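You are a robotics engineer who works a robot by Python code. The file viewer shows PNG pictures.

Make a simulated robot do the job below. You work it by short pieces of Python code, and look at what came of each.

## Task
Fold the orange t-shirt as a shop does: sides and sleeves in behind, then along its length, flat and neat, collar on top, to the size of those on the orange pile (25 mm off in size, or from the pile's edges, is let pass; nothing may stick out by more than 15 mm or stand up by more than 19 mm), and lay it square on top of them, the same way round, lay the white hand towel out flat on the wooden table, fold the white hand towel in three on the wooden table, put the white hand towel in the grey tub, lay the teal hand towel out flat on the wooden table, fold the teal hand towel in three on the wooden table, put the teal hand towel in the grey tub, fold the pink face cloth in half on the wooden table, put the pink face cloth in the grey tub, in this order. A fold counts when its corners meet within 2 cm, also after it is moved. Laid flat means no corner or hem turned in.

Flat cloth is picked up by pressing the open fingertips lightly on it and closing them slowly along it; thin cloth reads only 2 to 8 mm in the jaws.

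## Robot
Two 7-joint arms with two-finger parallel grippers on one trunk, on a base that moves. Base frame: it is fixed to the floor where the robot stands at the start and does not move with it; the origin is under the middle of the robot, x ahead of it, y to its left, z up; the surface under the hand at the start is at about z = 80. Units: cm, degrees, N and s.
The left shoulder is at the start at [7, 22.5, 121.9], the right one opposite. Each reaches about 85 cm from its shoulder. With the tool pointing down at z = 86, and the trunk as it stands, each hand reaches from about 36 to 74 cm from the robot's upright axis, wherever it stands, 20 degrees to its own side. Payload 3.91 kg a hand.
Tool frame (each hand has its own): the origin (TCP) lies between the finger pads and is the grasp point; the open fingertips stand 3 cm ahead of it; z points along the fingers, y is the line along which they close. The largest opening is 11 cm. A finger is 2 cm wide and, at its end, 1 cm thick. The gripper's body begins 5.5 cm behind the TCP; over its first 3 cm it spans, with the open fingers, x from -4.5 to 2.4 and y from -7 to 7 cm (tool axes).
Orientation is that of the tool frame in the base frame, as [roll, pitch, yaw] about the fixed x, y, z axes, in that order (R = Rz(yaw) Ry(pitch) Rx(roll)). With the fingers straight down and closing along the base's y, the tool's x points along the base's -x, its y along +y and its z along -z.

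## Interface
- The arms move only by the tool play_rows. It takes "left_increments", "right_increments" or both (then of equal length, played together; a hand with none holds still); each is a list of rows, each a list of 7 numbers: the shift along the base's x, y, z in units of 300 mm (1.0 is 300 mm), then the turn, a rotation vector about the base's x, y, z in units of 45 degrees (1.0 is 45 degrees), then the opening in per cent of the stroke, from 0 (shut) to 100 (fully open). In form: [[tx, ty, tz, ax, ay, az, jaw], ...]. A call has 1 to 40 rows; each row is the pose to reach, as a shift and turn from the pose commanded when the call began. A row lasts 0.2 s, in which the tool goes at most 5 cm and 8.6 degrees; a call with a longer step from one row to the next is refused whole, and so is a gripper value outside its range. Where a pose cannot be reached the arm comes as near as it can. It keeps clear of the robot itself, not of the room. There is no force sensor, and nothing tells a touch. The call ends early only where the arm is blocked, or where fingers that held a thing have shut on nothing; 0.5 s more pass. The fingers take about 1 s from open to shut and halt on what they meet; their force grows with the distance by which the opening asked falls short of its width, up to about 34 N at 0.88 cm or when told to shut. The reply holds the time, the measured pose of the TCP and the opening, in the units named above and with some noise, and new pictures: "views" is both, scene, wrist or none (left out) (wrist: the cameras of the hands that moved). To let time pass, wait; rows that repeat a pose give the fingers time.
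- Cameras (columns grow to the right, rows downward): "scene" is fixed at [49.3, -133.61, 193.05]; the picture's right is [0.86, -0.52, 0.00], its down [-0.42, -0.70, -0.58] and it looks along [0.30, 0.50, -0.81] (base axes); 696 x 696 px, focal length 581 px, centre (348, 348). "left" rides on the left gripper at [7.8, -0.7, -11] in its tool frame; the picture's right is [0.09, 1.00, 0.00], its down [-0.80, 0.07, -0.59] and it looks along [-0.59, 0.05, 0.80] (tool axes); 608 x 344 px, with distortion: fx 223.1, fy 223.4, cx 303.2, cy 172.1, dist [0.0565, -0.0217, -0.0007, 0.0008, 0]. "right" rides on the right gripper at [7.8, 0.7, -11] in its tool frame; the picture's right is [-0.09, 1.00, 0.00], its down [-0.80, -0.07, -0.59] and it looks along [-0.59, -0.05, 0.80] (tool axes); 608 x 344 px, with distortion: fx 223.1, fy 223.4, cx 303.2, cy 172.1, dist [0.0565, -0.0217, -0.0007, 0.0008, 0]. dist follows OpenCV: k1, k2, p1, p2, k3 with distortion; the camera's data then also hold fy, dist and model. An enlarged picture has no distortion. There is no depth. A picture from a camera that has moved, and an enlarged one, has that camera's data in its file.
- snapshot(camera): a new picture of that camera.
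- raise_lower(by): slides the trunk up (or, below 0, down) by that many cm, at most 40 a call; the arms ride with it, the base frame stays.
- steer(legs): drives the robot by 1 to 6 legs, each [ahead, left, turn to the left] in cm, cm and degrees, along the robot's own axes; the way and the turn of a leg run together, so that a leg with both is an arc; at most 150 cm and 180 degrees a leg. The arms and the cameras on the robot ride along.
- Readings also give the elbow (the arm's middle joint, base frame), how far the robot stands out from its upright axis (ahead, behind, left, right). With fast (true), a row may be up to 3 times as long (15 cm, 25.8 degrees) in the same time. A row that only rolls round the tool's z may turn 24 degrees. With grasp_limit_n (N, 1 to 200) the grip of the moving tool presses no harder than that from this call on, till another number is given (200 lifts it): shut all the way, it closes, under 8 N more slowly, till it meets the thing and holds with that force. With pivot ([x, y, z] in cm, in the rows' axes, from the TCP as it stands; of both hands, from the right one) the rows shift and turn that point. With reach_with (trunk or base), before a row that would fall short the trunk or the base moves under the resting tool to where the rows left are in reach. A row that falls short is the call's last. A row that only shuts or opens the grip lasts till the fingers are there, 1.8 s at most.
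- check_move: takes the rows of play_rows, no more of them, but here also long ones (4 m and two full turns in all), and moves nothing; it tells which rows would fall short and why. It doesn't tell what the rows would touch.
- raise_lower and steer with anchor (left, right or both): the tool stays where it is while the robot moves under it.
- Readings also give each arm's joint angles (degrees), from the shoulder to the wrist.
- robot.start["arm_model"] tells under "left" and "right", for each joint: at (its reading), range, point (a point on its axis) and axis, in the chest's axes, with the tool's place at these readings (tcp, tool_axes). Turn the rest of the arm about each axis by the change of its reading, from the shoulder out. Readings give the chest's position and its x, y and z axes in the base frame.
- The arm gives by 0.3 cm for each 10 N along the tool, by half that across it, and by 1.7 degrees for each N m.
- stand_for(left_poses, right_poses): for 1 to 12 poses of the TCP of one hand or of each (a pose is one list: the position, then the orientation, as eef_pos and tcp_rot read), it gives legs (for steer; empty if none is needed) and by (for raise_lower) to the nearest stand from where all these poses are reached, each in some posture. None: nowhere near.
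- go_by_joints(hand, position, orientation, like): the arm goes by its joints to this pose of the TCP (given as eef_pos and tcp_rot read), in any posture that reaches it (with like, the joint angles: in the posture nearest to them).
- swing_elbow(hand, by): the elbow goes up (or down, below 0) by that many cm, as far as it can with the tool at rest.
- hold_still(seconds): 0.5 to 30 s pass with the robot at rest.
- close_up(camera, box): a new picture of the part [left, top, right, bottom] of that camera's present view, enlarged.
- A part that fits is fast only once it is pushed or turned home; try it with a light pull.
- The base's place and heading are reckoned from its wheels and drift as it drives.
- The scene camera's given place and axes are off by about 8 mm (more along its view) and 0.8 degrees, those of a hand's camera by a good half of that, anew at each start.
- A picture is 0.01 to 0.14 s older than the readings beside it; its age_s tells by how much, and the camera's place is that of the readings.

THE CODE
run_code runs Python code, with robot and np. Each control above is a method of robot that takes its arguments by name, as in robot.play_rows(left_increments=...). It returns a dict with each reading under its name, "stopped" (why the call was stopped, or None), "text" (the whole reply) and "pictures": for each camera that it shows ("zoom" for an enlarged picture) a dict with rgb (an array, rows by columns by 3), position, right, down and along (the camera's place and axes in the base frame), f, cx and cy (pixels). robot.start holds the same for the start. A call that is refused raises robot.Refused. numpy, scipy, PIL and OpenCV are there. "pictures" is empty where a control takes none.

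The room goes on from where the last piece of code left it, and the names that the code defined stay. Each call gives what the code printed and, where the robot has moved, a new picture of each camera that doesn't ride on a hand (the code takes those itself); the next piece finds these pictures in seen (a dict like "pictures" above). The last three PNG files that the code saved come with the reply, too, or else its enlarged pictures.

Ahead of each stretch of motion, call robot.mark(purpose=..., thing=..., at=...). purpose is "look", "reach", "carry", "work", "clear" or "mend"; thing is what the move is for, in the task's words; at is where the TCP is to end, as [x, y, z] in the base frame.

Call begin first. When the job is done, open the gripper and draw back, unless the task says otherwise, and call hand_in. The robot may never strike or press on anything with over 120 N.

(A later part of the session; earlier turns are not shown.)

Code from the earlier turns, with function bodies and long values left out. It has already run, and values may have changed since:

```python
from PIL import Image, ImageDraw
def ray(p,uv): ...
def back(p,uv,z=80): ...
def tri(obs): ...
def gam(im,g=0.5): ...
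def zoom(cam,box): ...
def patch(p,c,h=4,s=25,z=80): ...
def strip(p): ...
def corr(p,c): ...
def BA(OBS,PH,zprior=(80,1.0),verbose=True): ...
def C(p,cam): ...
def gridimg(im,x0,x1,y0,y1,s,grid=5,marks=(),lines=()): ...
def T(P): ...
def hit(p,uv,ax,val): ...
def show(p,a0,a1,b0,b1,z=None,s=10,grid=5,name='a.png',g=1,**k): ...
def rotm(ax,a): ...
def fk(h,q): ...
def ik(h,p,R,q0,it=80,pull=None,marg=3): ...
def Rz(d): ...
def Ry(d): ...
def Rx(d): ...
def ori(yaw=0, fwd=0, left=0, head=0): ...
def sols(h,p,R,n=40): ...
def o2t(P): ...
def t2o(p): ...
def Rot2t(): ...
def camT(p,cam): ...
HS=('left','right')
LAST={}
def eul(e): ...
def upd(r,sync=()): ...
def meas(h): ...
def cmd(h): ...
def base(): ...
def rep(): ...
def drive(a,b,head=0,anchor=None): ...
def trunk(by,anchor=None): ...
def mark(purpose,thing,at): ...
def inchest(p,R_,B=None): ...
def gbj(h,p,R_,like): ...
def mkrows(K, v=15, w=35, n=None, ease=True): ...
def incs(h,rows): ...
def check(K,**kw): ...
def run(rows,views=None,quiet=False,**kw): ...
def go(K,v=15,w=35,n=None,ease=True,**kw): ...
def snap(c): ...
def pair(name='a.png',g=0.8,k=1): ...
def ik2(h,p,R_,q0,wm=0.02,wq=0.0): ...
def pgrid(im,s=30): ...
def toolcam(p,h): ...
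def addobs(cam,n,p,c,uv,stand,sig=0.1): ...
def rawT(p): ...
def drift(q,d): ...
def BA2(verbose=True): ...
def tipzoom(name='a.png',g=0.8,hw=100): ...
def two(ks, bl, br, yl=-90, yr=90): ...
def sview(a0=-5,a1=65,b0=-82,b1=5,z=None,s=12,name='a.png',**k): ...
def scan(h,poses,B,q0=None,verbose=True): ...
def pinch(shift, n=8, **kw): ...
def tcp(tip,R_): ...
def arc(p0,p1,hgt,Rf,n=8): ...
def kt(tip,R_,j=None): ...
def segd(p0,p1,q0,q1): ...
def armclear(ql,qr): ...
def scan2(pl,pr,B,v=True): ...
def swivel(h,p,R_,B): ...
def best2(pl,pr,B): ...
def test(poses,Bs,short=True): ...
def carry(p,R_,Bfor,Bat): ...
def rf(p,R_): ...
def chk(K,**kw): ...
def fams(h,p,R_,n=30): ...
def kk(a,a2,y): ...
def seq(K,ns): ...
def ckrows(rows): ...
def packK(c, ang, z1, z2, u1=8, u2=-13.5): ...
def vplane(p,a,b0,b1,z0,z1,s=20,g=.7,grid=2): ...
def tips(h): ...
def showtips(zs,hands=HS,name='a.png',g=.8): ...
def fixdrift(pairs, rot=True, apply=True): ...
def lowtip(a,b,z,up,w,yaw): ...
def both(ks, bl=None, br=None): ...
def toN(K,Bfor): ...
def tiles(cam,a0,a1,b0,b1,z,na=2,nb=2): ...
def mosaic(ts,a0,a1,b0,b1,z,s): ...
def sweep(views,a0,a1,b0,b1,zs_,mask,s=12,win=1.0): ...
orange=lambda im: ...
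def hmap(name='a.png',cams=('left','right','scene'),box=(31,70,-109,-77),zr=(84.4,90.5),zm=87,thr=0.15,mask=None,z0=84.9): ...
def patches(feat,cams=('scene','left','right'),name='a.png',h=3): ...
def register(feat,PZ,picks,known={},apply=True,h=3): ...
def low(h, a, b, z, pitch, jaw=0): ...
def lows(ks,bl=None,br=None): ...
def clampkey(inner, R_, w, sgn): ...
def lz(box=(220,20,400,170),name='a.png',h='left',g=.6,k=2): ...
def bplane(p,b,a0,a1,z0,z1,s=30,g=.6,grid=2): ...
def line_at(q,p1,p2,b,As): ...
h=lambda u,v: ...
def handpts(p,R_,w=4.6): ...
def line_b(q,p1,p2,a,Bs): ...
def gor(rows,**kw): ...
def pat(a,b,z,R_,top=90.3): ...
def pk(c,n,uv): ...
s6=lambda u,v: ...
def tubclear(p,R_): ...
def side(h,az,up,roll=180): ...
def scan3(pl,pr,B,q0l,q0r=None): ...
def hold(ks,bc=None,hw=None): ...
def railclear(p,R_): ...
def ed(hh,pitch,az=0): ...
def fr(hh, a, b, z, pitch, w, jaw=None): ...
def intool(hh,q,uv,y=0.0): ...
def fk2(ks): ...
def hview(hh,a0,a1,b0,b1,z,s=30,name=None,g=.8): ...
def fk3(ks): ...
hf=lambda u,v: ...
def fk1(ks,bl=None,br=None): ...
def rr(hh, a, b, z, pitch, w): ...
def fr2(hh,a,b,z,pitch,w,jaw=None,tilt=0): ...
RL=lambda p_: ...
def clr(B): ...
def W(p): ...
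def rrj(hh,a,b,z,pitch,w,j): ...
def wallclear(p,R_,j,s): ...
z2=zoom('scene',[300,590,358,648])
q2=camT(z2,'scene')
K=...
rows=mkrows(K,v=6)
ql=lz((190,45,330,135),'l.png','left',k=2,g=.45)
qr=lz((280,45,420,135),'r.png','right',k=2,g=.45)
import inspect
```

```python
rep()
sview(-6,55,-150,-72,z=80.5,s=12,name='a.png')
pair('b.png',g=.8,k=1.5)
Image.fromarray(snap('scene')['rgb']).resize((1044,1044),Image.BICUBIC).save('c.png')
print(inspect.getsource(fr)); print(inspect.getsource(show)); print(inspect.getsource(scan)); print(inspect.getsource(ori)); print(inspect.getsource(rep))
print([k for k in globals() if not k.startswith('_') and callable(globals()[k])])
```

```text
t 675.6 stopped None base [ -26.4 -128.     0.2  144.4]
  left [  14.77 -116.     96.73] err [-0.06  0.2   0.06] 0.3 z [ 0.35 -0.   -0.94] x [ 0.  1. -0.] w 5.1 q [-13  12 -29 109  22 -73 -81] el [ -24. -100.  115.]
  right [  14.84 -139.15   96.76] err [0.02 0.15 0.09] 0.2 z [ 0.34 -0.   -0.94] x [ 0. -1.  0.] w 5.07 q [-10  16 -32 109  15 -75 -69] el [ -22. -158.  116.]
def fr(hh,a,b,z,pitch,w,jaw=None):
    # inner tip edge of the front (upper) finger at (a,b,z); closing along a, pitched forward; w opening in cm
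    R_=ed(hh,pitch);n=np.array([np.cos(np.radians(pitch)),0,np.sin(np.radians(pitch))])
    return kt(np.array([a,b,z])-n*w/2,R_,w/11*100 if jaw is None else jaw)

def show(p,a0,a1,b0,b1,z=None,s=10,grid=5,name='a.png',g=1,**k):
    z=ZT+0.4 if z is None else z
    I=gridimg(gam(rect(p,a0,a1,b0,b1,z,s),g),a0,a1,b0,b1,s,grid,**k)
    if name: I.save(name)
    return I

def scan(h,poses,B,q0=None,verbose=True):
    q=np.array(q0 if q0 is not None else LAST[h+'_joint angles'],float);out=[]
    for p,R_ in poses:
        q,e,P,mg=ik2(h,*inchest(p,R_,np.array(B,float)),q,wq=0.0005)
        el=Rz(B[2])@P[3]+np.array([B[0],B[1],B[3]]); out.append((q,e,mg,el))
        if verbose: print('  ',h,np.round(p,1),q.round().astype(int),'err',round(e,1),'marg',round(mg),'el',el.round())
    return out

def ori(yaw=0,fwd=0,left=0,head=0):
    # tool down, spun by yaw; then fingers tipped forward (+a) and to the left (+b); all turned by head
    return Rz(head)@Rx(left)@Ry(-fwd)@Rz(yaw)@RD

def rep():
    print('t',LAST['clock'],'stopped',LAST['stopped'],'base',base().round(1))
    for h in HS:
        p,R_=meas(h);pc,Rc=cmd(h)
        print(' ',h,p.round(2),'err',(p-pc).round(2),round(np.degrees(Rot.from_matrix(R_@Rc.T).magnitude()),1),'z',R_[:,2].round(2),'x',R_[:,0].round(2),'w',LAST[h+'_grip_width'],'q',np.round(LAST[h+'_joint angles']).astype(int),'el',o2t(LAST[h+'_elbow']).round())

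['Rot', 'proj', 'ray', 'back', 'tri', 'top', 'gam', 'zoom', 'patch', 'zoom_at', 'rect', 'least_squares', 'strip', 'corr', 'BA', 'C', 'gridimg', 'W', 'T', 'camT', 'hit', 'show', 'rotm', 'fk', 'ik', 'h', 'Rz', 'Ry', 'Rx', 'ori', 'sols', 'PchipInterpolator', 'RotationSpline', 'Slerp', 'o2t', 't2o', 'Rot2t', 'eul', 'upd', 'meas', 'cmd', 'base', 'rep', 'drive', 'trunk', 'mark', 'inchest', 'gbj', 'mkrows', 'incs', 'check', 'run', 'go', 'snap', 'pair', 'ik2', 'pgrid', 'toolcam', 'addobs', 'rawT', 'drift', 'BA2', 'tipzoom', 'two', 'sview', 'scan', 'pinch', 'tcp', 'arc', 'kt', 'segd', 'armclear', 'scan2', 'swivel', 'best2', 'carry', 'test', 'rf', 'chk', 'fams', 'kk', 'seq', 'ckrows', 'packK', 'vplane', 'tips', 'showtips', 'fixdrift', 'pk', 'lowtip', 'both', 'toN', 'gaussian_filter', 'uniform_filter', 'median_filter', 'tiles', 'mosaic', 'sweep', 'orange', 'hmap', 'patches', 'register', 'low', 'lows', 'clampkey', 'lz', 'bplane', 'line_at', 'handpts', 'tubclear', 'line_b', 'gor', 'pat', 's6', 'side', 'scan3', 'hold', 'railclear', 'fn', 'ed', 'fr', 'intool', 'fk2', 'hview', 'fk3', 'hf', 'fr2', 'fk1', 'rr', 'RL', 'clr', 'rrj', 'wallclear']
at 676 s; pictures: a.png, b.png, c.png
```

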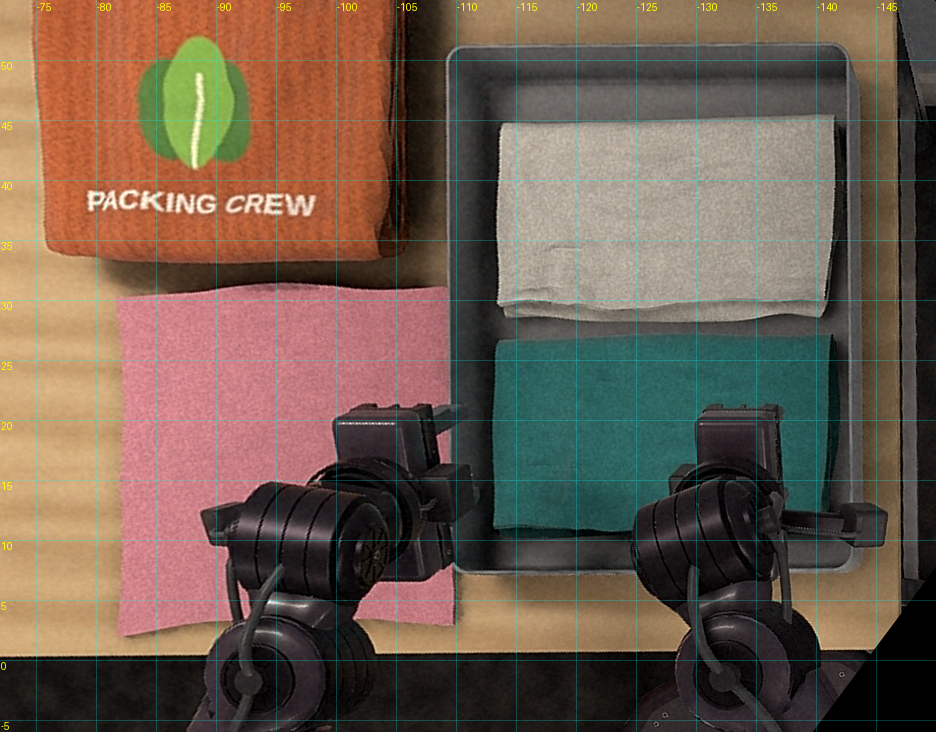

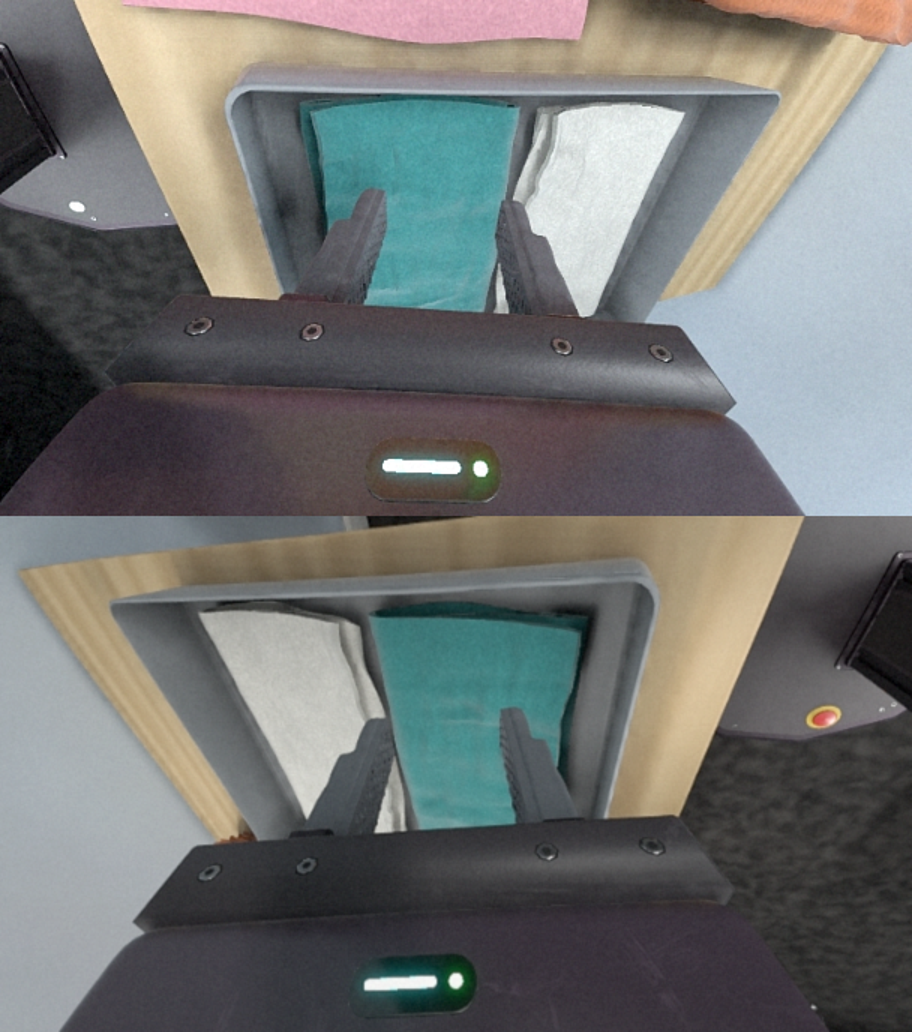

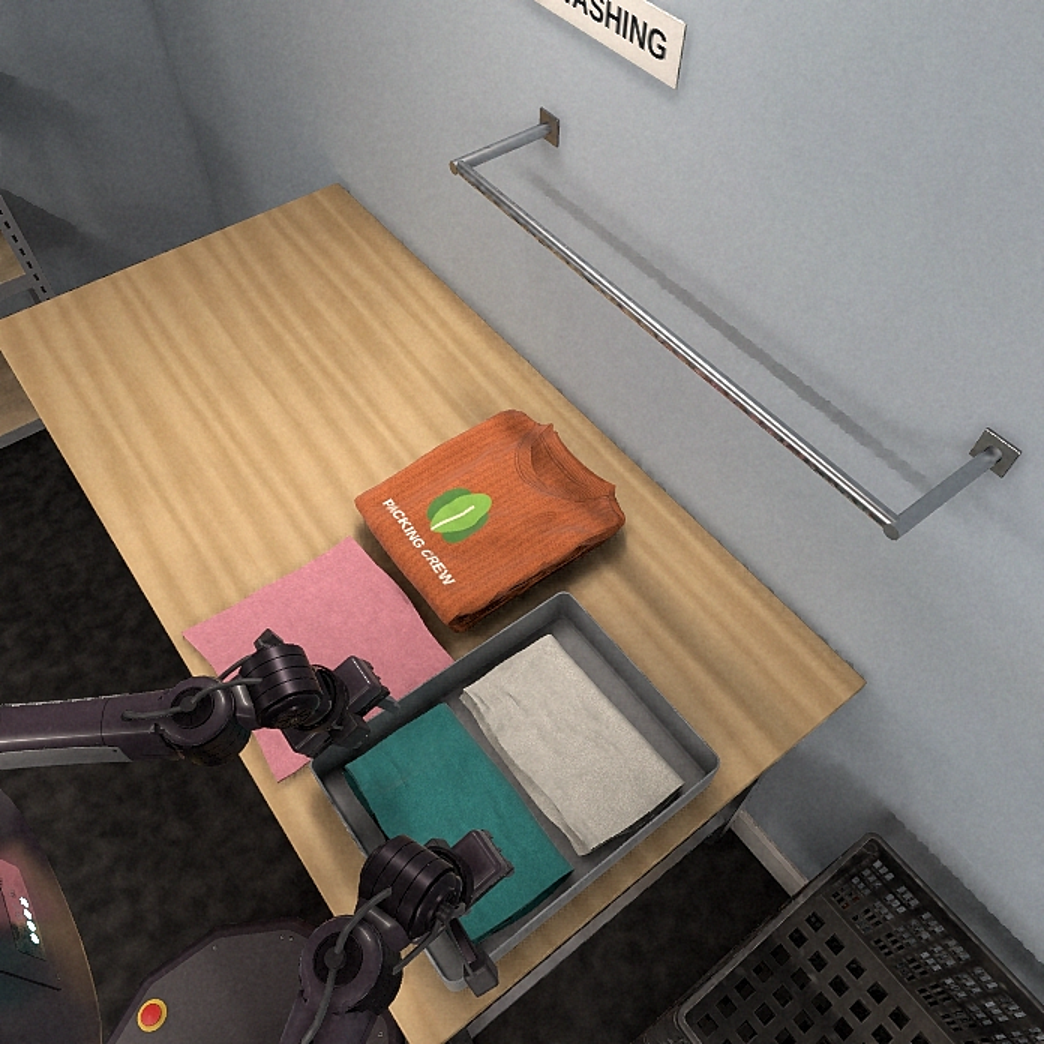

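```python
bl,br=-83.7,-108.0
def plan(hh,b):
    P=[fr(hh,5.0,b,84,30,7.5),fr(hh,5.0,b,80.05,30,7.5),fr(hh,2.5,b,80.05,42,6),fr(hh,0.5,b,80.05,50,4.2),rr(hh,-0.7,b,80.2,55,3.5),rr(hh,-0.7,b,80.2,55,0.3)]
    P+=[kt((a,b,z),ed(hh,p)) for a,z,p in[(-2,84,50),(-4,87,42),(-1,91,30),(5,92,12),(11,89,-8),(15,84,-20),(17,81.6,-25),(21,82,-25),(22,90,-10)]]
    return [(k[0],k[1]) for k in P]
for ar in(-28,-30,-32):
    print(ar);scan3(plan('left',bl),plan('right',br),(ar,-95.85,0,144.4),LAST['left_joint angles'],LAST['right_joint angles'])
print(LAST['text'])
```

```text
-28
  L [-22  26 -49  97  33 -40 -63] 0.0 44 R [-18  30 -55  97  33 -42 -57] 0.0 47 clear 13.3 el [-30. -61. 118.] [ -28. -132.  119.]
  L [-20  22 -48  88  30 -35 -61] 0.0 45 R [-16  26 -54  88  30 -37 -55] 0.0 49 clear 13.3 el [-30. -63. 117.] [ -28. -130.  118.]
  L [-25  19 -49  82  39 -16 -64] 0.0 41 R [-21  22 -55  81  42 -18 -59] 0.0 42 clear 13.3 el [-32. -65. 118.] [ -30. -128.  118.]
  L [-29  15 -46  77  42  -1 -66] 0.0 37 R [-25  18 -52  76  46  -4 -61] 0.0 38 clear 13.3 el [-34. -67. 118.] [ -33. -126.  118.]
  L [-33  14 -41  82  41   4 -71] 0.0 33 R [-30  17 -47  81  45   1 -67] 0.0 36 clear 13.1 el [-36. -67. 119.] [ -34. -126.  118.]
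  L [-34  10 -36  79  37   8 -74] 0.0 32 R [-32  13 -42  78  41   6 -69] 0.0 34 clear 12.7 el [-37. -69. 119.] [ -36. -124.  119.]
  L [-41  13 -36  93  36  -2 -79] 0.0 25 R [-40  16 -39  93  39  -3 -76] 0.0 26 clear 13.3 el [-39. -67. 121.] [ -39. -125.  121.]
  L [-43  20 -41 105  42 -16 -80] 0.0 23 R [-42  22 -42 105  42 -17 -79] 0.0 24 clear 13.3 el [-40. -64. 122.] [ -39. -128.  122.]
  L [-40  19 -38 118  41 -41 -89] 0.0 26 R [-40  20 -38 118  40 -42 -88] 0.0 26 clear 13.3 el [-39. -65. 121.] [ -38. -127.  121.]
  L [-21  14 -33 114  32 -77 -86] 0.0 30 R [-22  14 -31 114  30 -77 -86] 0.0 30 clear 13.3 el [-30. -67. 116.] [ -31. -124.  117.]
  L [ -2   0 -20  89  20 -95 -90] 0.0 20 R [ -2   0 -19  89  19 -95 -90] 0.0 20 clear 13.3 el [-20. -74. 114.] [ -20. -117.  114.]
  L [ 17  -7 -10  57   5 -94 -84] 0.0 16 R [ 16  -7  -9  57   5 -94 -84] 0.0 16 clear 13.3 el [-11. -77. 116.] [ -11. -114.  117.]
  L [ 33  -7  -5  28 -11 -86 -70] 0.0 16 R [ 32  -7  -5  28 -11 -86 -71] 0.0 16 clear 13.3 el [ -4. -77. 120.] [  -4. -115.  120.]
  L [ 46  -9  -3   7   0 -77 -81] 1.1 5 R [ 46  -9  -3   7   0 -77 -81] 1.1 5 clear 13.8 el [  2. -78. 125.] [   2. -114.  125.]
  L [ 33   0  -8  45 -70 -85 -14] 0.0 14 R [ 28  -3  -3  53 -56 -91 -30] 0.0 20 clear 13.3 el [ -3. -74. 120.] [  -6. -117.  119.]
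-30
  L [-20  25 -47  96  30 -41 -63] 0.0 46 R [-17  28 -51  96  30 -43 -58] 0.0 48 clear 13.3 el [-32. -62. 118.] [ -30. -131.  118.]
  L [-18  21 -46  87  27 -36 -61] 0.0 44 R [-15  24 -51  87  28 -37 -56] 0.0 47 clear 13.3 el [-31. -64. 117.] [ -29. -129.  117.]
  L [-23  18 -47  81  37 -17 -64] 0.0 41 R [-20  21 -53  81  39 -19 -60] 0.0 44 clear 13.3 el [-33. -65. 117.] [ -32. -127.  117.]
  L [-27  14 -45  77  40  -3 -66] 0.0 37 R [-24  17 -50  76  43  -5 -62] 0.0 40 clear 13.3 el [-35. -67. 117.] [ -34. -126.  117.]
  L [-31  13 -41  82  39   2 -71] 0.0 35 R [-28  16 -45  81  43   0 -68] 0.0 38 clear 13.2 el [-37. -68. 118.] [ -36. -125.  118.]
  L [-32  10 -36  79  36   6 -74] 0.0 33 R [-30  13 -40  78  39   4 -70] 0.0 36 clear 12.9 el [-38. -69. 118.] [ -37. -123.  118.]
  L [-40  12 -34  93  34  -3 -80] 0.0 26 R [-38  14 -37  93  36  -4 -77] 0.0 28 clear 13.3 el [-41. -68. 121.] [ -40. -124.  120.]
  L [-43  17 -38 105  38 -18 -82] 0.0 23 R [-42  19 -38 105  38 -18 -81] 0.0 24 clear 13.3 el [-42. -65. 122.] [ -41. -127.  122.]
  L [-39  14 -34 117  38 -43 -92] 0.0 27 R [-39  16 -34 117  37 -43 -90] 0.0 27 clear 13.1 el [-41. -67. 121.] [ -40. -125.  121.]
  L [-19  12 -31 111  30 -78 -88] 0.0 33 R [-19  12 -30 112  29 -78 -87] 0.0 32 clear 13.3 el [-31. -68. 116.] [ -31. -123.  116.]
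  L [  2  -2 -19  85  19 -95 -91] 0.0 20 R [  2  -2 -18  85  18 -95 -90] 0.0 20 clear 13.2 el [-20. -75. 115.] [ -20. -117.  115.]
  L [ 21  -7  -8  50   1 -92 -80] 0.0 16 R [ 21  -7  -8  50   1 -92 -80] 0.0 16 clear 13.3 el [-11. -77. 117.] [ -11. -114.  118.]
  L [ 45  -9  -3   8   0 -78 -80] 0.2 6 R [ 45  -9  -3   8   0 -77 -81] 0.2 6 clear 13.4 el [ -1. -78. 125.] [  -1. -114.  125.]
  L [ 47  -9  -3   7   0 -75 -81] 2.2 5 R [ 47  -8  -3   7   0 -75 -81] 2.3 5 clear 14.2 el [ -0. -78. 126.] [  -0. -114.  126.]
  L [ 25  -6  -8  57  -9 -92 -71] 0.0 17 R [ 26  -5  -6  56 -19 -92 -63] 0.0 18 clear 13.3 el [ -9. -76. 118.] [  -8. -115.  118.]
-32
  L [-19  23 -44  95  27 -42 -64] 0.0 46 R [-17  25 -47  95  27 -43 -60] 0.0 48 clear 13.3 el [-33. -63. 117.] [ -32. -130.  117.]
  L [-17  19 -44  85  25 -36 -62] 0.0 42 R [-15  22 -47  85  25 -37 -58] 0.0 45 clear 13.3 el [-32. -65. 116.] [ -31. -128.  117.]
  L [-21  17 -45  80  35 -18 -65] 0.0 40 R [-20  19 -48  80  36 -19 -62] 0.0 42 clear 13.3 el [-35. -66. 117.] [ -34. -127.  117.]
  L [-25  14 -43  76  38  -4 -67] 0.0 37 R [-23  15 -46  76  40  -5 -65] 0.0 38 clear 13.3 el [-36. -67. 117.] [ -36. -125.  117.]
  L [-29  13 -39  81  37   1 -72] 0.0 36 R [-27  14 -42  81  40  -1 -70] 0.0 37 clear 13.3 el [-38. -68. 118.] [ -37. -124.  118.]
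  L [-30   9 -35  78  34   5 -74] 0.0 32 R [-29  11 -38  78  36   4 -72] 0.0 34 clear 13.0 el [-39. -70. 118.] [ -38. -123.  118.]
  L [-38  10 -32  93  31  -5 -81] 0.0 28 R [-37  12 -34  93  33  -6 -79] 0.0 29 clear 13.3 el [-42. -69. 120.] [ -42. -124.  120.]
  L [-42  14 -34 105  34 -19 -85] 0.0 24 R [-42  15 -34 105  34 -19 -83] 0.0 24 clear 13.3 el [-44. -67. 121.] [ -43. -125.  121.]
  L [-38  10 -30 116  35 -44 -95] 0.0 28 R [-38  12 -31 116  35 -44 -93] 0.0 28 clear 12.6 el [-42. -69. 120.] [ -42. -123.  120.]
  L [-16  10 -29 109  29 -78 -89] 0.0 33 R [-16   9 -28 109  28 -78 -88] 0.0 32 clear 13.3 el [-32. -69. 115.] [ -32. -122.  115.]
  L [  6  -3 -17  81  19 -95 -91] 0.0 20 R [  5  -3 -17  81  18 -95 -91] 0.0 20 clear 13.1 el [-20. -75. 115.] [ -21. -116.  115.]
  L [ 27  -7  -7  42  -3 -90 -77] 0.0 16 R [ 27  -7  -6  42  -3 -90 -77] 0.0 16 clear 13.3 el [-10. -77. 119.] [ -10. -114.  119.]
  L [ 46  -9  -3   7   0 -76 -81] 1.3 5 R [ 46  -8  -3   7   0 -76 -81] 1.3 5 clear 13.9 el [ -3. -78. 125.] [  -3. -114.  125.]
  L [ 48  -8  -3   7   0 -74 -81] 3.4 5 R [ 48  -8  -2   7   0 -74 -82] 3.4 5 clear 14.7 el [ -2. -78. 126.] [  -2. -114.  126.]
  L [ 33  -4  -6  45 -33 -88 -50] 0.0 19 R [ 34  -4  -6  44 -34 -88 -49] 0.0 19 clear 13.3 el [ -7. -75. 121.] [  -7. -116.  121.]
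clock: 675.6
left_eef_pos: [56.44, -87.85, 96.73]
left_tcp_rot: [159.7, 0.1, 98.1]
left_grip_width: 5.1
left_joint angles: [-12.9, 12.2, -29.0, 109.1, 22.3, -73.2, -80.9]
left_elbow: [15.8, -77.7, 115.2]
right_eef_pos: [59.78, -110.76, 96.76]
right_tcp_rot: [-159.9, -0.2, -81.8]
right_grip_width: 5.07
right_joint angles: [-10.1, 16.2, -32.3, 108.8, 14.9, -74.6, -68.8]
right_elbow: [25.6, -134.7, 115.5]
left joints allow a turn about the tool's z of: [250.0, -70.0]
right joints allow a turn about the tool's z of: [90.0, -260.0]
trunk travel left (down, up): [-93.9, 0.1]
robot x, y, heading: [17.34, -105.51, 8.3]
stands out: [45.0, 26.0, 35.0, 37.0]
chest position: [18.05, -105.62, 144.39]
chest axes: [[0.9896, 0.1436, -0.0021], [-0.1436, 0.9896, 0.0], [0.002, 0.0003, 1.0]]
at 676 s; pictures: none, as the robot has not moved
```

```python
for ar,cz in((-28,140),(-28,137),(-26.4,144.4)):
    print(ar,cz);scan3(plan('left',bl),plan('right',br),(ar,-95.85,0,cz),LAST['left_joint angles'],LAST['right_joint angles'])
```

```text
-28 140
  L [-23  29 -50 107  38 -46 -67] 0.0 37 R [-19  33 -55 107  38 -47 -61] 0.0 37 clear 13.3 el [-31. -60. 115.] [ -29. -133.  115.]
  L [-22  26 -49  98  33 -41 -64] 0.0 44 R [-19  30 -54  98  34 -42 -58] 0.0 46 clear 13.3 el [-31. -61. 114.] [ -29. -132.  114.]
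  L [-27  23 -50  93  43 -21 -67] 0.0 39 R [-24  26 -55  93  45 -23 -64] 0.0 39 clear 13.3 el [-33. -63. 114.] [ -31. -130.  114.]
  L [-32  20 -47  89  44  -7 -70] 0.0 34 R [-29  22 -52  88  48  -9 -66] 0.0 36 clear 13.3 el [-35. -65. 115.] [ -34. -128.  115.]
  L [-37  18 -42  94  43  -1 -75] 0.0 29 R [-34  21 -47  93  46  -3 -71] 0.0 32 clear 13.3 el [-37. -65. 116.] [ -36. -127.  116.]
  L [-39  14 -38  91  39   3 -77] 0.0 27 R [-37  17 -42  91  42   1 -74] 0.0 29 clear 13.2 el [-38. -67. 116.] [ -37. -126.  116.]
  L [-43  20 -41 103  43  -8 -80] 0.0 23 R [-42  21 -42 103  44  -8 -78] 0.0 24 clear 13.3 el [-40. -64. 118.] [ -39. -128.  118.]
  L [-43  26 -47 114  49 -22 -82] 0.0 23 R [-43  27 -47 115  49 -22 -81] 0.0 23 clear 13.3 el [-39. -61. 119.] [ -39. -130.  119.]
  L [-38  23 -44 126  52 -47 -95] 0.0 18 R [-38  24 -44 126  51 -47 -93] 0.0 18 clear 12.6 el [-38. -63. 117.] [ -37. -129.  117.]
  L [-17  21 -39 121  40 -85 -87] 0.0 23 R [-18  20 -37 121  39 -85 -87] 0.0 23 clear 13.3 el [-28. -64. 112.] [ -28. -127.  112.]
  L [  -2    1  -20   96   16 -102  -86] 0.0 13 R [  -2    1  -20   96   16 -102  -86] 0.0 13 clear 13.3 el [-20. -73. 110.] [ -20. -118.  110.]
  L [  14   -6  -13   67   13 -102  -89] 0.0 13 R [  14   -6  -12   67   13 -102  -89] 0.0 13 clear 13.3 el [-12. -77. 112.] [ -12. -115.  112.]
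  L [ 25  -8  -7  47   2 -98 -82] 0.0 15 R [ 25  -8  -7  47   2 -98 -82] 0.0 15 clear 13.3 el [ -7. -77. 114.] [  -7. -114.  114.]
  L [ 39  -7  -3  27 -12 -91 -70] 0.0 16 R [ 38  -7  -3  27 -12 -91 -70] 0.0 16 clear 13.3 el [ -1. -77. 118.] [  -1. -114.  118.]
  L [  19   -6  -10   72   -1 -102  -78] 0.0 13 R [  19   -6  -10   72   -1 -102  -78] 0.0 13 clear 13.3 el [-10. -77. 113.] [ -10. -115.  113.]
-28 137
  L [-22  32 -53 113  42 -50 -69] 0.0 31 R [-15  38 -62 113  42 -53 -60] 0.0 31 clear 13.3 el [-30. -59. 112.] [ -27. -135.  113.]
  L [-22  29 -51 105  37 -45 -65] 0.0 39 R [-15  35 -60 105  37 -48 -56] 0.0 39 clear 13.3 el [-30. -60. 112.] [ -27. -134.  112.]
  L [-28  27 -52 100  46 -25 -70] 0.0 38 R [-21  31 -62  99  50 -29 -63] 0.0 34 clear 13.3 el [-33. -61. 112.] [ -30. -132.  112.]
  L [-34  23 -49  96  47 -10 -72] 0.0 32 R [-27  28 -58  95  53 -15 -66] 0.0 31 clear 13.3 el [-36. -63. 113.] [ -33. -131.  112.]
  L [-38  21 -44 101  45  -5 -77] 0.0 28 R [-33  26 -53 100  52  -8 -72] 0.0 32 clear 13.3 el [-38. -64. 114.] [ -35. -130.  113.]
  L [-40  18 -41  98  43  -1 -78] 0.0 26 R [-37  22 -47  97  47  -4 -73] 0.0 29 clear 13.3 el [-39. -65. 114.] [ -37. -128.  113.]
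  L [-43  24 -45 110  47 -11 -81] 0.0 23 R [-41  25 -47 110  49 -12 -79] 0.0 25 clear 13.3 el [-39. -62. 115.] [ -39. -130.  115.]
  L [-43  29 -51 120  54 -24 -85] 0.0 23 R [-42  30 -51 120  54 -25 -84] 0.0 24 clear 13.3 el [-39. -60. 116.] [ -38. -132.  116.]
  L [ -37   23  -47  131   60  -49 -103] 0.0 13 R [ -36   25  -48  131   60  -50 -100] 0.0 13 clear 11.0 el [-37. -63. 114.] [ -37. -130.  114.]
  L [-11  26 -45 125  48 -91 -87] 0.0 19 R [-12  26 -44 125  48 -91 -88] 0.0 19 clear 13.3 el [-25. -61. 110.] [ -25. -130.  110.]
  L [  -1    1  -20  101   12 -107  -82] 0.0 8 R [  -2    1  -19  101   12 -107  -83] 0.0 8 clear 13.3 el [-20. -73. 107.] [ -20. -118.  107.]
  L [  13   -5  -13   73    9 -107  -85] 0.0 8 R [  13   -5  -12   73    9 -107  -85] 0.0 8 clear 13.3 el [-13. -76. 108.] [ -13. -115.  108.]
  L [  23   -7  -10   55    9 -104  -87] 0.0 11 R [  22   -7   -9   56    9 -104  -87] 0.0 11 clear 13.3 el [ -8. -77. 110.] [  -8. -114.  110.]
  L [  33   -8   -5   41   -2 -100  -79] 0.0 15 R [ 33  -8  -5  41  -2 -99 -79] 0.0 15 clear 13.3 el [ -3. -78. 113.] [  -3. -114.  113.]
  L [  20   -5  -12   76    6 -106  -82] 0.0 9 R [  19   -5  -12   76    6 -106  -83] 0.0 9 clear 13.3 el [ -9. -76. 110.] [  -9. -115.  110.]
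-26.4 144.4
  L [-22  28 -53  98  36 -40 -61] 0.0 44 R [-22  28 -52  98  35 -40 -61] 0.0 44 clear 13.3 el [-29. -60. 119.] [ -29. -131.  119.]
  L [-20  24 -51  89  32 -35 -59] 0.0 46 R [-21  24 -50  89  31 -34 -59] 0.0 45 clear 13.3 el [-28. -62. 118.] [ -28. -129.  118.]
  L [-25  20 -52  82  42 -16 -62] 0.0 41 R [-26  20 -51  82  41 -15 -63] 0.0 40 clear 13.3 el [-31. -64. 118.] [ -31. -127.  118.]
  L [-29  16 -48  77  44  -1 -64] 0.0 37 R [-30  16 -47  77  44  -1 -65] 0.0 36 clear 13.3 el [-33. -66. 118.] [ -33. -125.  118.]
  L [-33  15 -43  82  43   4 -70] 0.0 33 R [-34  15 -43  82  42   5 -70] 0.0 32 clear 12.9 el [-35. -67. 119.] [ -35. -125.  119.]
  L [-35  11 -38  79  39   9 -72] 0.0 31 R [-36  11 -38  79  38   9 -72] 0.0 30 clear 12.6 el [-36. -69. 119.] [ -36. -123.  119.]
  L [-42  15 -39  93  39  -1 -77] 0.0 24 R [-42  15 -38  93  39  -1 -76] 0.0 24 clear 13.3 el [-38. -66. 121.] [ -38. -125.  122.]
  L [-43  23 -45 105  45 -16 -78] 0.0 23 R [-43  23 -45 105  45 -16 -77] 0.0 23 clear 13.3 el [-38. -63. 123.] [ -38. -129.  123.]
  L [-41  22 -41 118  44 -40 -87] 0.0 25 R [-41  23 -41 118  43 -41 -86] 0.0 25 clear 13.3 el [-37. -63. 122.] [ -37. -129.  122.]
  L [-23  16 -34 116  33 -76 -85] 0.0 28 R [-24  16 -33 116  31 -76 -85] 0.0 28 clear 13.3 el [-30. -66. 117.] [ -30. -125.  117.]
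  L [ -4   1 -21  92  20 -95 -90] 0.0 20 R [ -5   0 -20  92  19 -95 -89] 0.0 20 clear 13.3 el [-20. -74. 114.] [ -20. -118.  114.]
  L [ 13  -6 -11  61   8 -95 -86] 0.0 17 R [ 13  -6 -11  61   8 -95 -86] 0.0 17 clear 13.3 el [-11. -77. 116.] [ -11. -115.  116.]
  L [ 26  -7  -6  38  -9 -89 -72] 0.0 16 R [ 26  -7  -5  38  -9 -89 -73] 0.0 16 clear 13.3 el [ -5. -77. 119.] [  -5. -114.  119.]
  L [ 45  -9  -3   8   0 -78 -80] 0.2 6 R [ 45  -9  -3   8   0 -78 -81] 0.2 6 clear 13.4 el [  3. -78. 125.] [   3. -114.  125.]
  L [ 23  -4  -1  59 -55 -94 -32] 0.0 19 R [ 23  -4  -1  59 -55 -94 -32] 0.0 19 clear 13.3 el [ -6. -76. 118.] [  -6. -116.  118.]
at 676 s; pictures: none, as the robot has not moved
```

```python
mark('reach','pink face cloth',(14.8,-83.8,96.7))
drive(-26.4,-95.85,0)
pair('b.png',g=.8,k=1.5)
sview(-6,55,-150,-72,z=80.5,s=12,name='a.png')
```

```text
t 678.0 stopped None base [-25.7 -96.5   0.1 144.4]
  left [ 15.08 -84.88  96.69] err [0. 0. 0.] 0.0 z [ 0.34 -0.   -0.94] x [0. 1. 0.] w 5.1 q [-13  12 -29 109  22 -74 -81] el [-24. -69. 115.]
  right [  15.09 -107.98   96.69] err [0. 0. 0.] 0.0 z [ 0.34 -0.   -0.94] x [-0. -1.  0.] w 5.07 q [-10  16 -32 109  15 -75 -69] el [ -22. -127.  115.]
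at 678 s; pictures: scene, b.png, a.png
```

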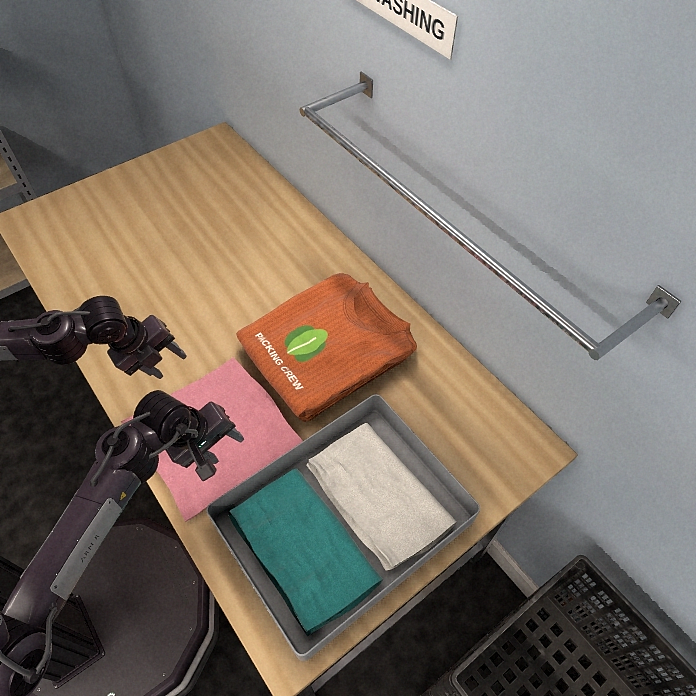

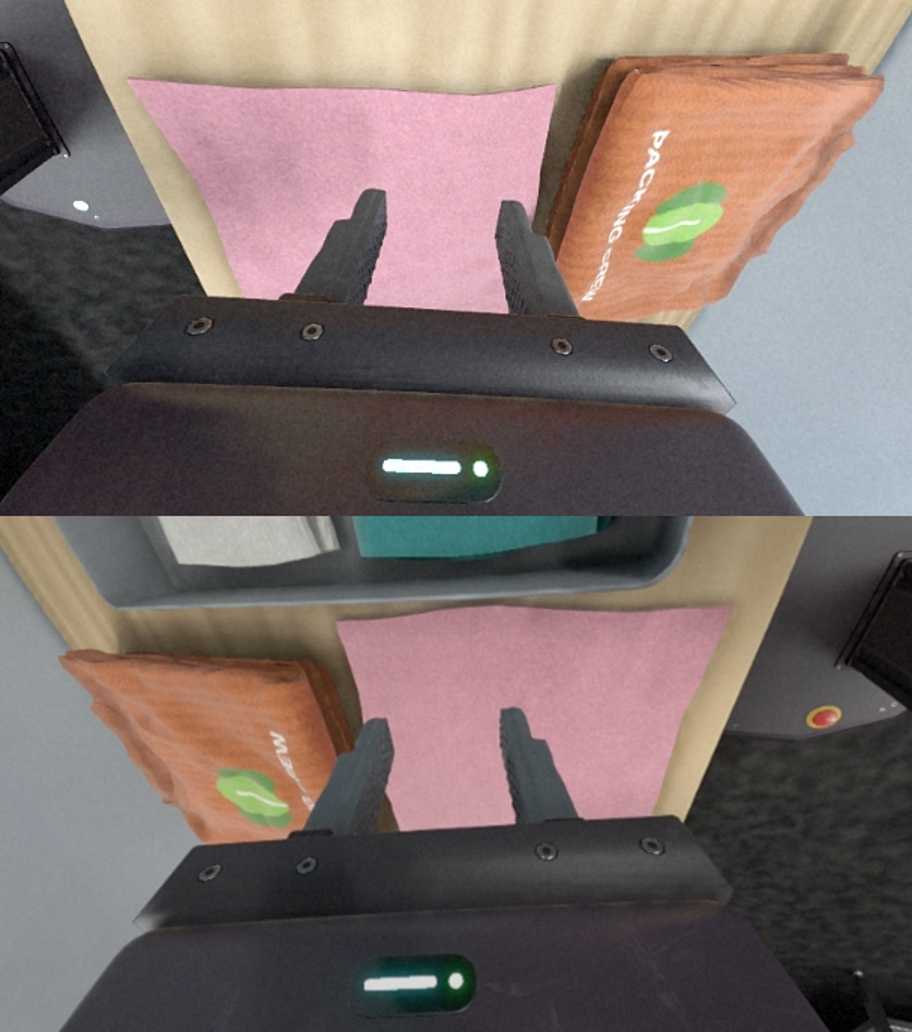

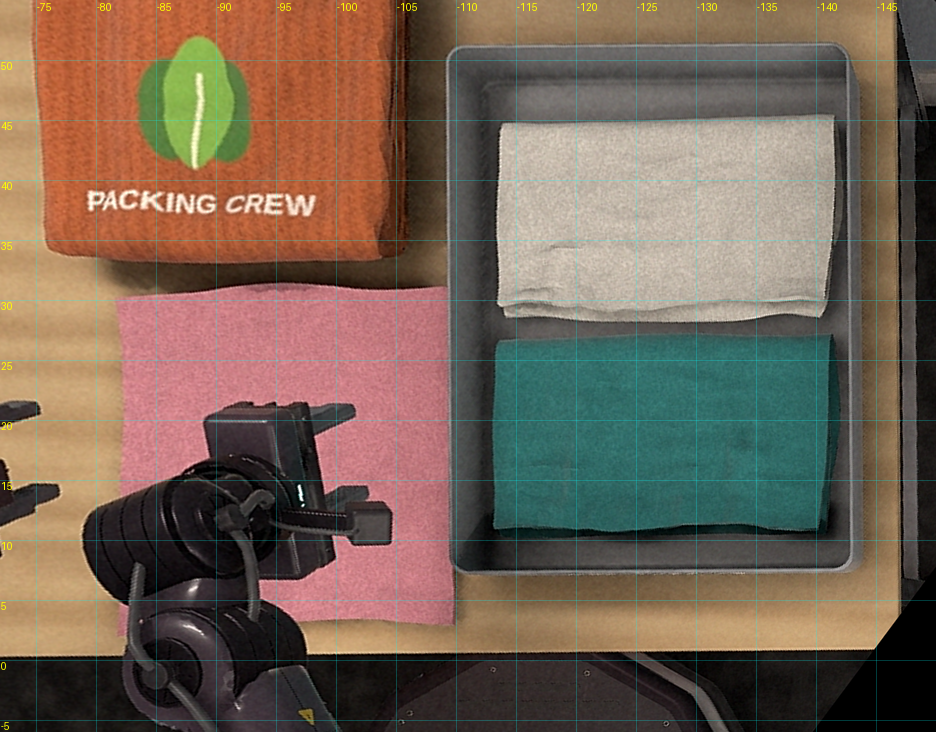

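```python
hview('left',-4,36,-96,-76,80.3,s=28,name='a.png')
hview('right',-4,36,-116,-96,80.3,s=28,name='b.png')
Image.fromarray(np.hstack([np.array(Image.open('a.png').convert('RGB')),np.array(Image.open('b.png').convert('RGB'))])).save('c.png')
import os
os.remove('a.png');os.remove('b.png')
```

```text
at 678 s; pictures: c.png
```

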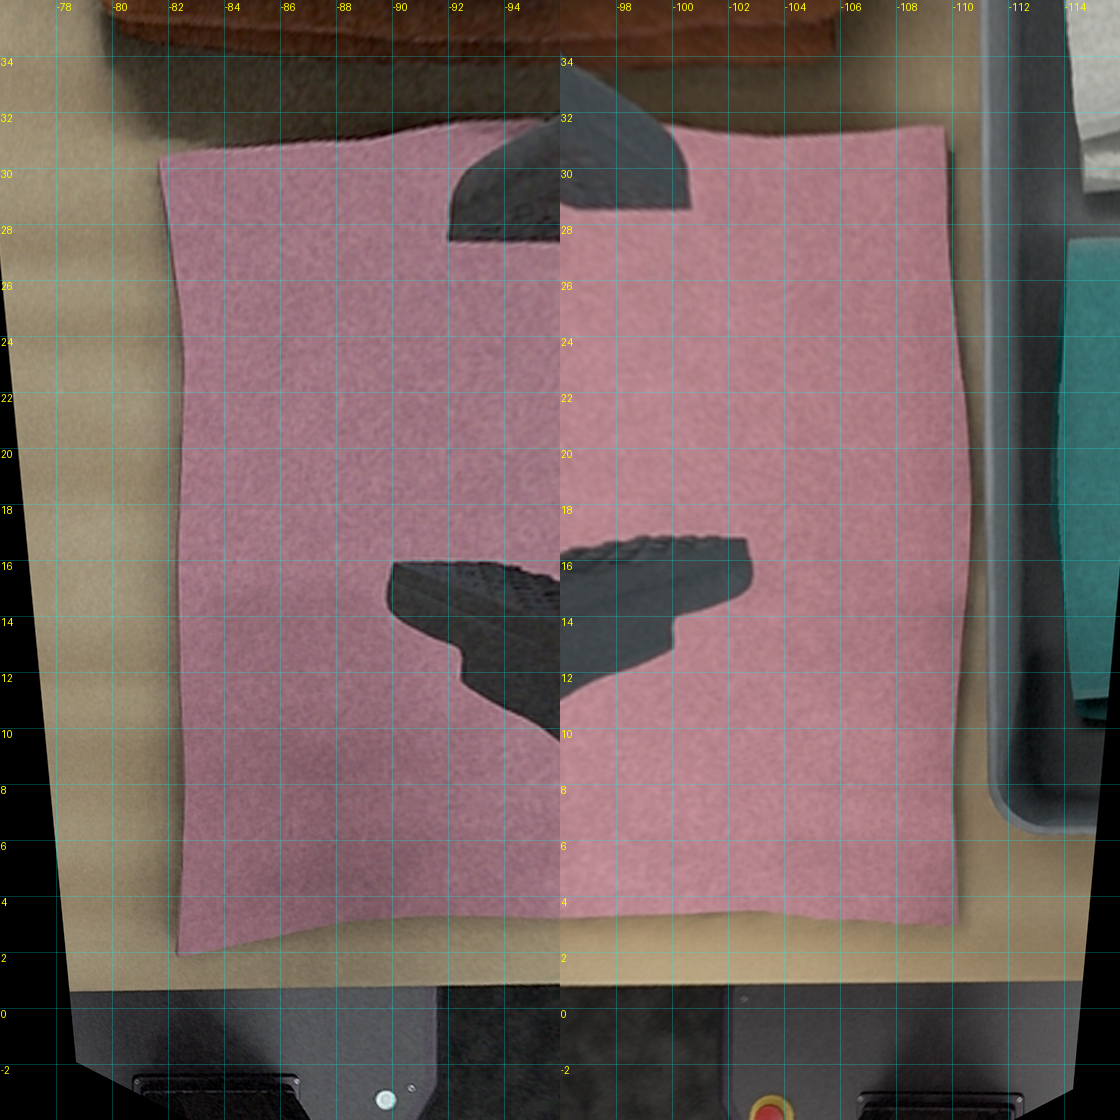

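```python
BL,BR=-84.1,-108.4
PB={'left':BL,'right':BR};PF={'left':4.8,'right':5.6};PE={'left':0.55,'right':0.8}
mark('reach','pink face cloth',(2,-84.1,83))
trunk(-3)
K={hh:[fr(hh,PF[hh]+1.2,PB[hh],86.5,28,6.8),fr(hh,PF[hh],PB[hh],82.0,30,7.0)] for hh in HS}
gor(mkrows(K,v=14,w=30))
hview('left',-4,10,-92,-78,80.3,s=40,name='a.png')
hview('right',-4,10,-114,-100,80.3,s=40,name='b.png')
Image.fromarray(np.hstack([np.array(Image.open('a.png').convert('RGB')),np.array(Image.open('b.png').convert('RGB'))])).save('c.png')
os.remove('a.png');pair('b.png',k=1.5)
```

```text
t 679.1 stopped None base [-25.9 -96.5   0.2 141.4]
  left [ 15.06 -84.57  93.68] err [0. 0. 0.] 0.0 z [ 0.34 -0.   -0.94] x [ 0.  1. -0.] w 5.1 q [-13  12 -29 109  22 -74 -81] el [-24. -69. 112.]
  right [  15.1  -107.65   93.74] err [0. 0. 0.] 0.0 z [ 0.35 -0.   -0.94] x [-0. -1.  0.] w 5.07 q [-10  16 -32 109  15 -74 -69] el [ -22. -126.  112.]
10 every row is in reach
t 681.6 stopped None base [-25.9 -96.5   0.2 141.4]
  left [  0.3  -84.14  82.84] err [ 0.03 -0.04 -0.01] 0.4 z [ 0.49 -0.   -0.87] x [ 0.  1. -0.] w 6.8 q [-30  24 -44 102  34 -38 -70] el [-31. -63. 116.]
  right [   1.02 -108.38   82.82] err [-0.04  0.02 -0.03] 0.2 z [ 0.5  -0.   -0.87] x [-0. -1. -0.] w 7.07 q [-19  31 -57 100  38 -42 -59] el [ -27. -133.  116.]
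at 682 s; pictures: scene, c.png, b.png
```

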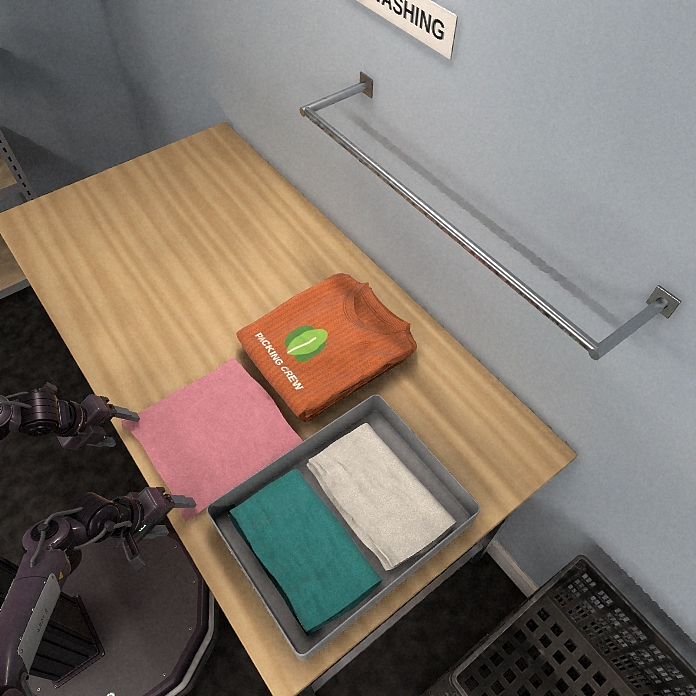

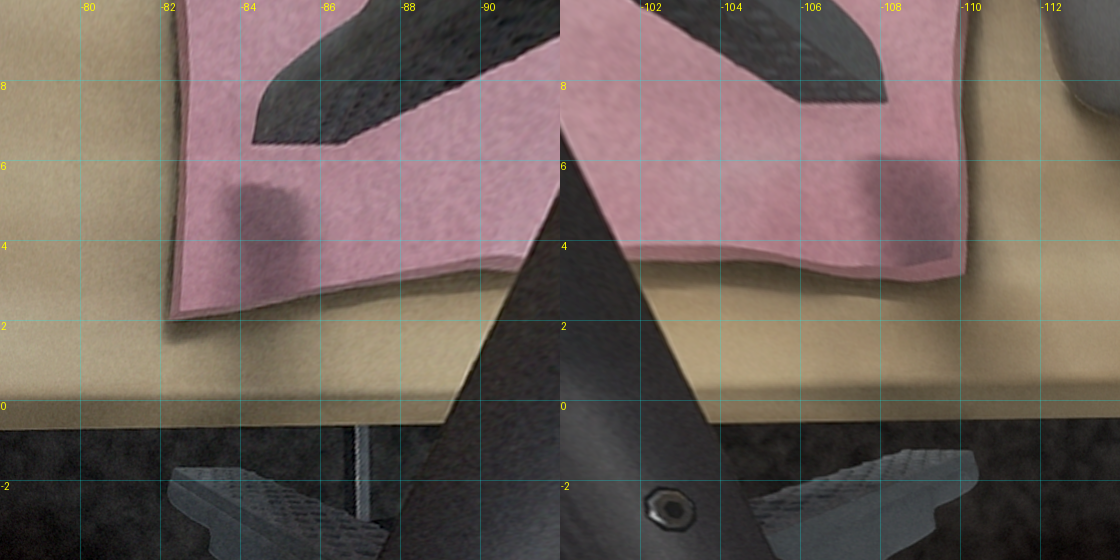

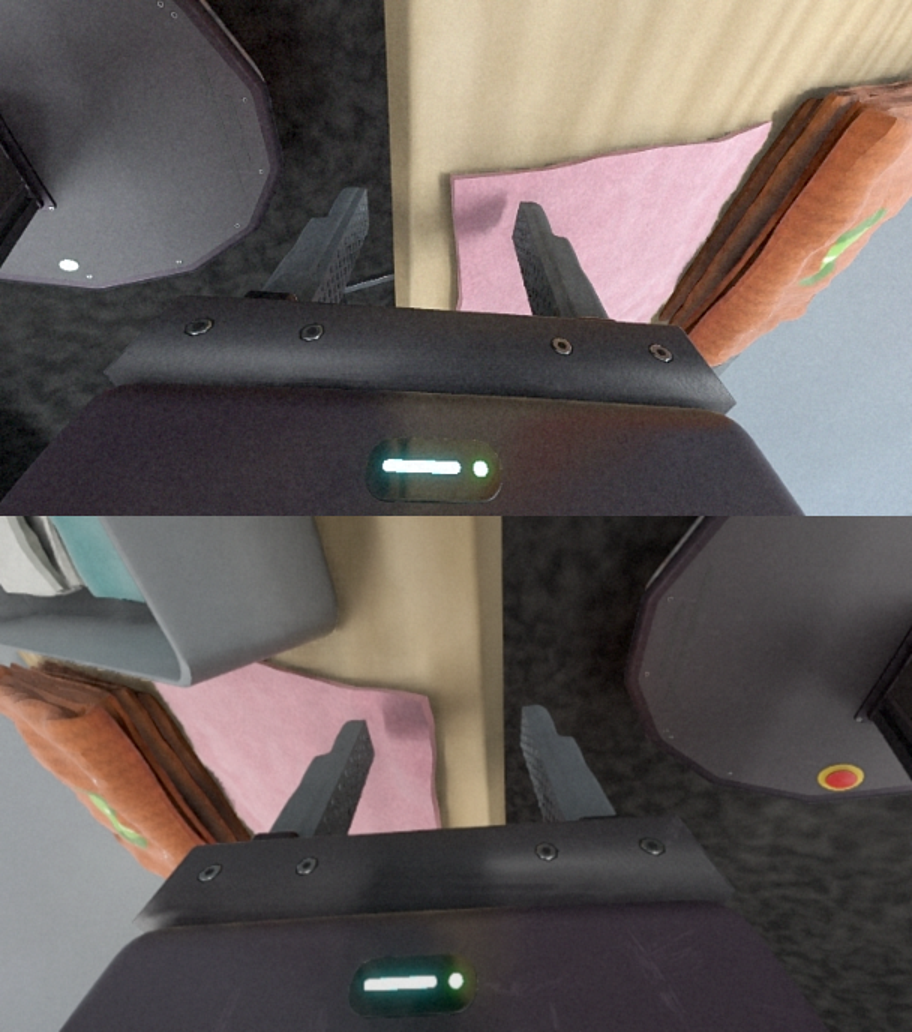

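```python
PE={'left':0.2,'right':0.5};PF={'left':5.0,'right':5.65}
mark('work','pink face cloth',(-2,-84.1,80.5))
K={hh:[fr(hh,PF[hh],PB[hh],80.5,30,7.0),fr(hh,PF[hh],PB[hh],80.05,30,7.0),fr(hh,(PF[hh]+PE[hh]+.45)/2,PB[hh],80.05,40,5.8),fr(hh,PE[hh]+.45,PB[hh],80.05,50,4.4)] for hh in HS}
gor(seq(K,[2,2,4,4]))
hview('left',-6,8,-92,-78,80.3,s=40,name='a.png')
hview('right',-6,8,-114,-100,80.3,s=40,name='b.png')
Image.fromarray(np.hstack([np.array(Image.open('a.png').convert('RGB')),np.array(Image.open('b.png').convert('RGB'))])).save('c.png')
os.remove('a.png');pair('b.png',k=1.5)
```

```text
12 every row is in reach
t 684.4 stopped None base [-25.9 -96.5   0.2 141.4]
  left [ -3.03 -84.17  80.51] err [ 0.03 -0.07  0.22] 0.4 z [ 0.77 -0.   -0.64] x [ 0.  1. -0.] w 4.45 q [-32  20 -50  85  47  -4 -66] el [-33. -65. 116.]
  right [  -2.76 -108.46   80.44] err [-0.   -0.06  0.15] 0.6 z [ 0.77  0.01 -0.64] x [ 0.01 -1.   -0.  ] w 4.49 q [-23  25 -65  83  56 -11 -58] el [ -29. -130.  115.]
at 684 s; pictures: scene, c.png, b.png
```

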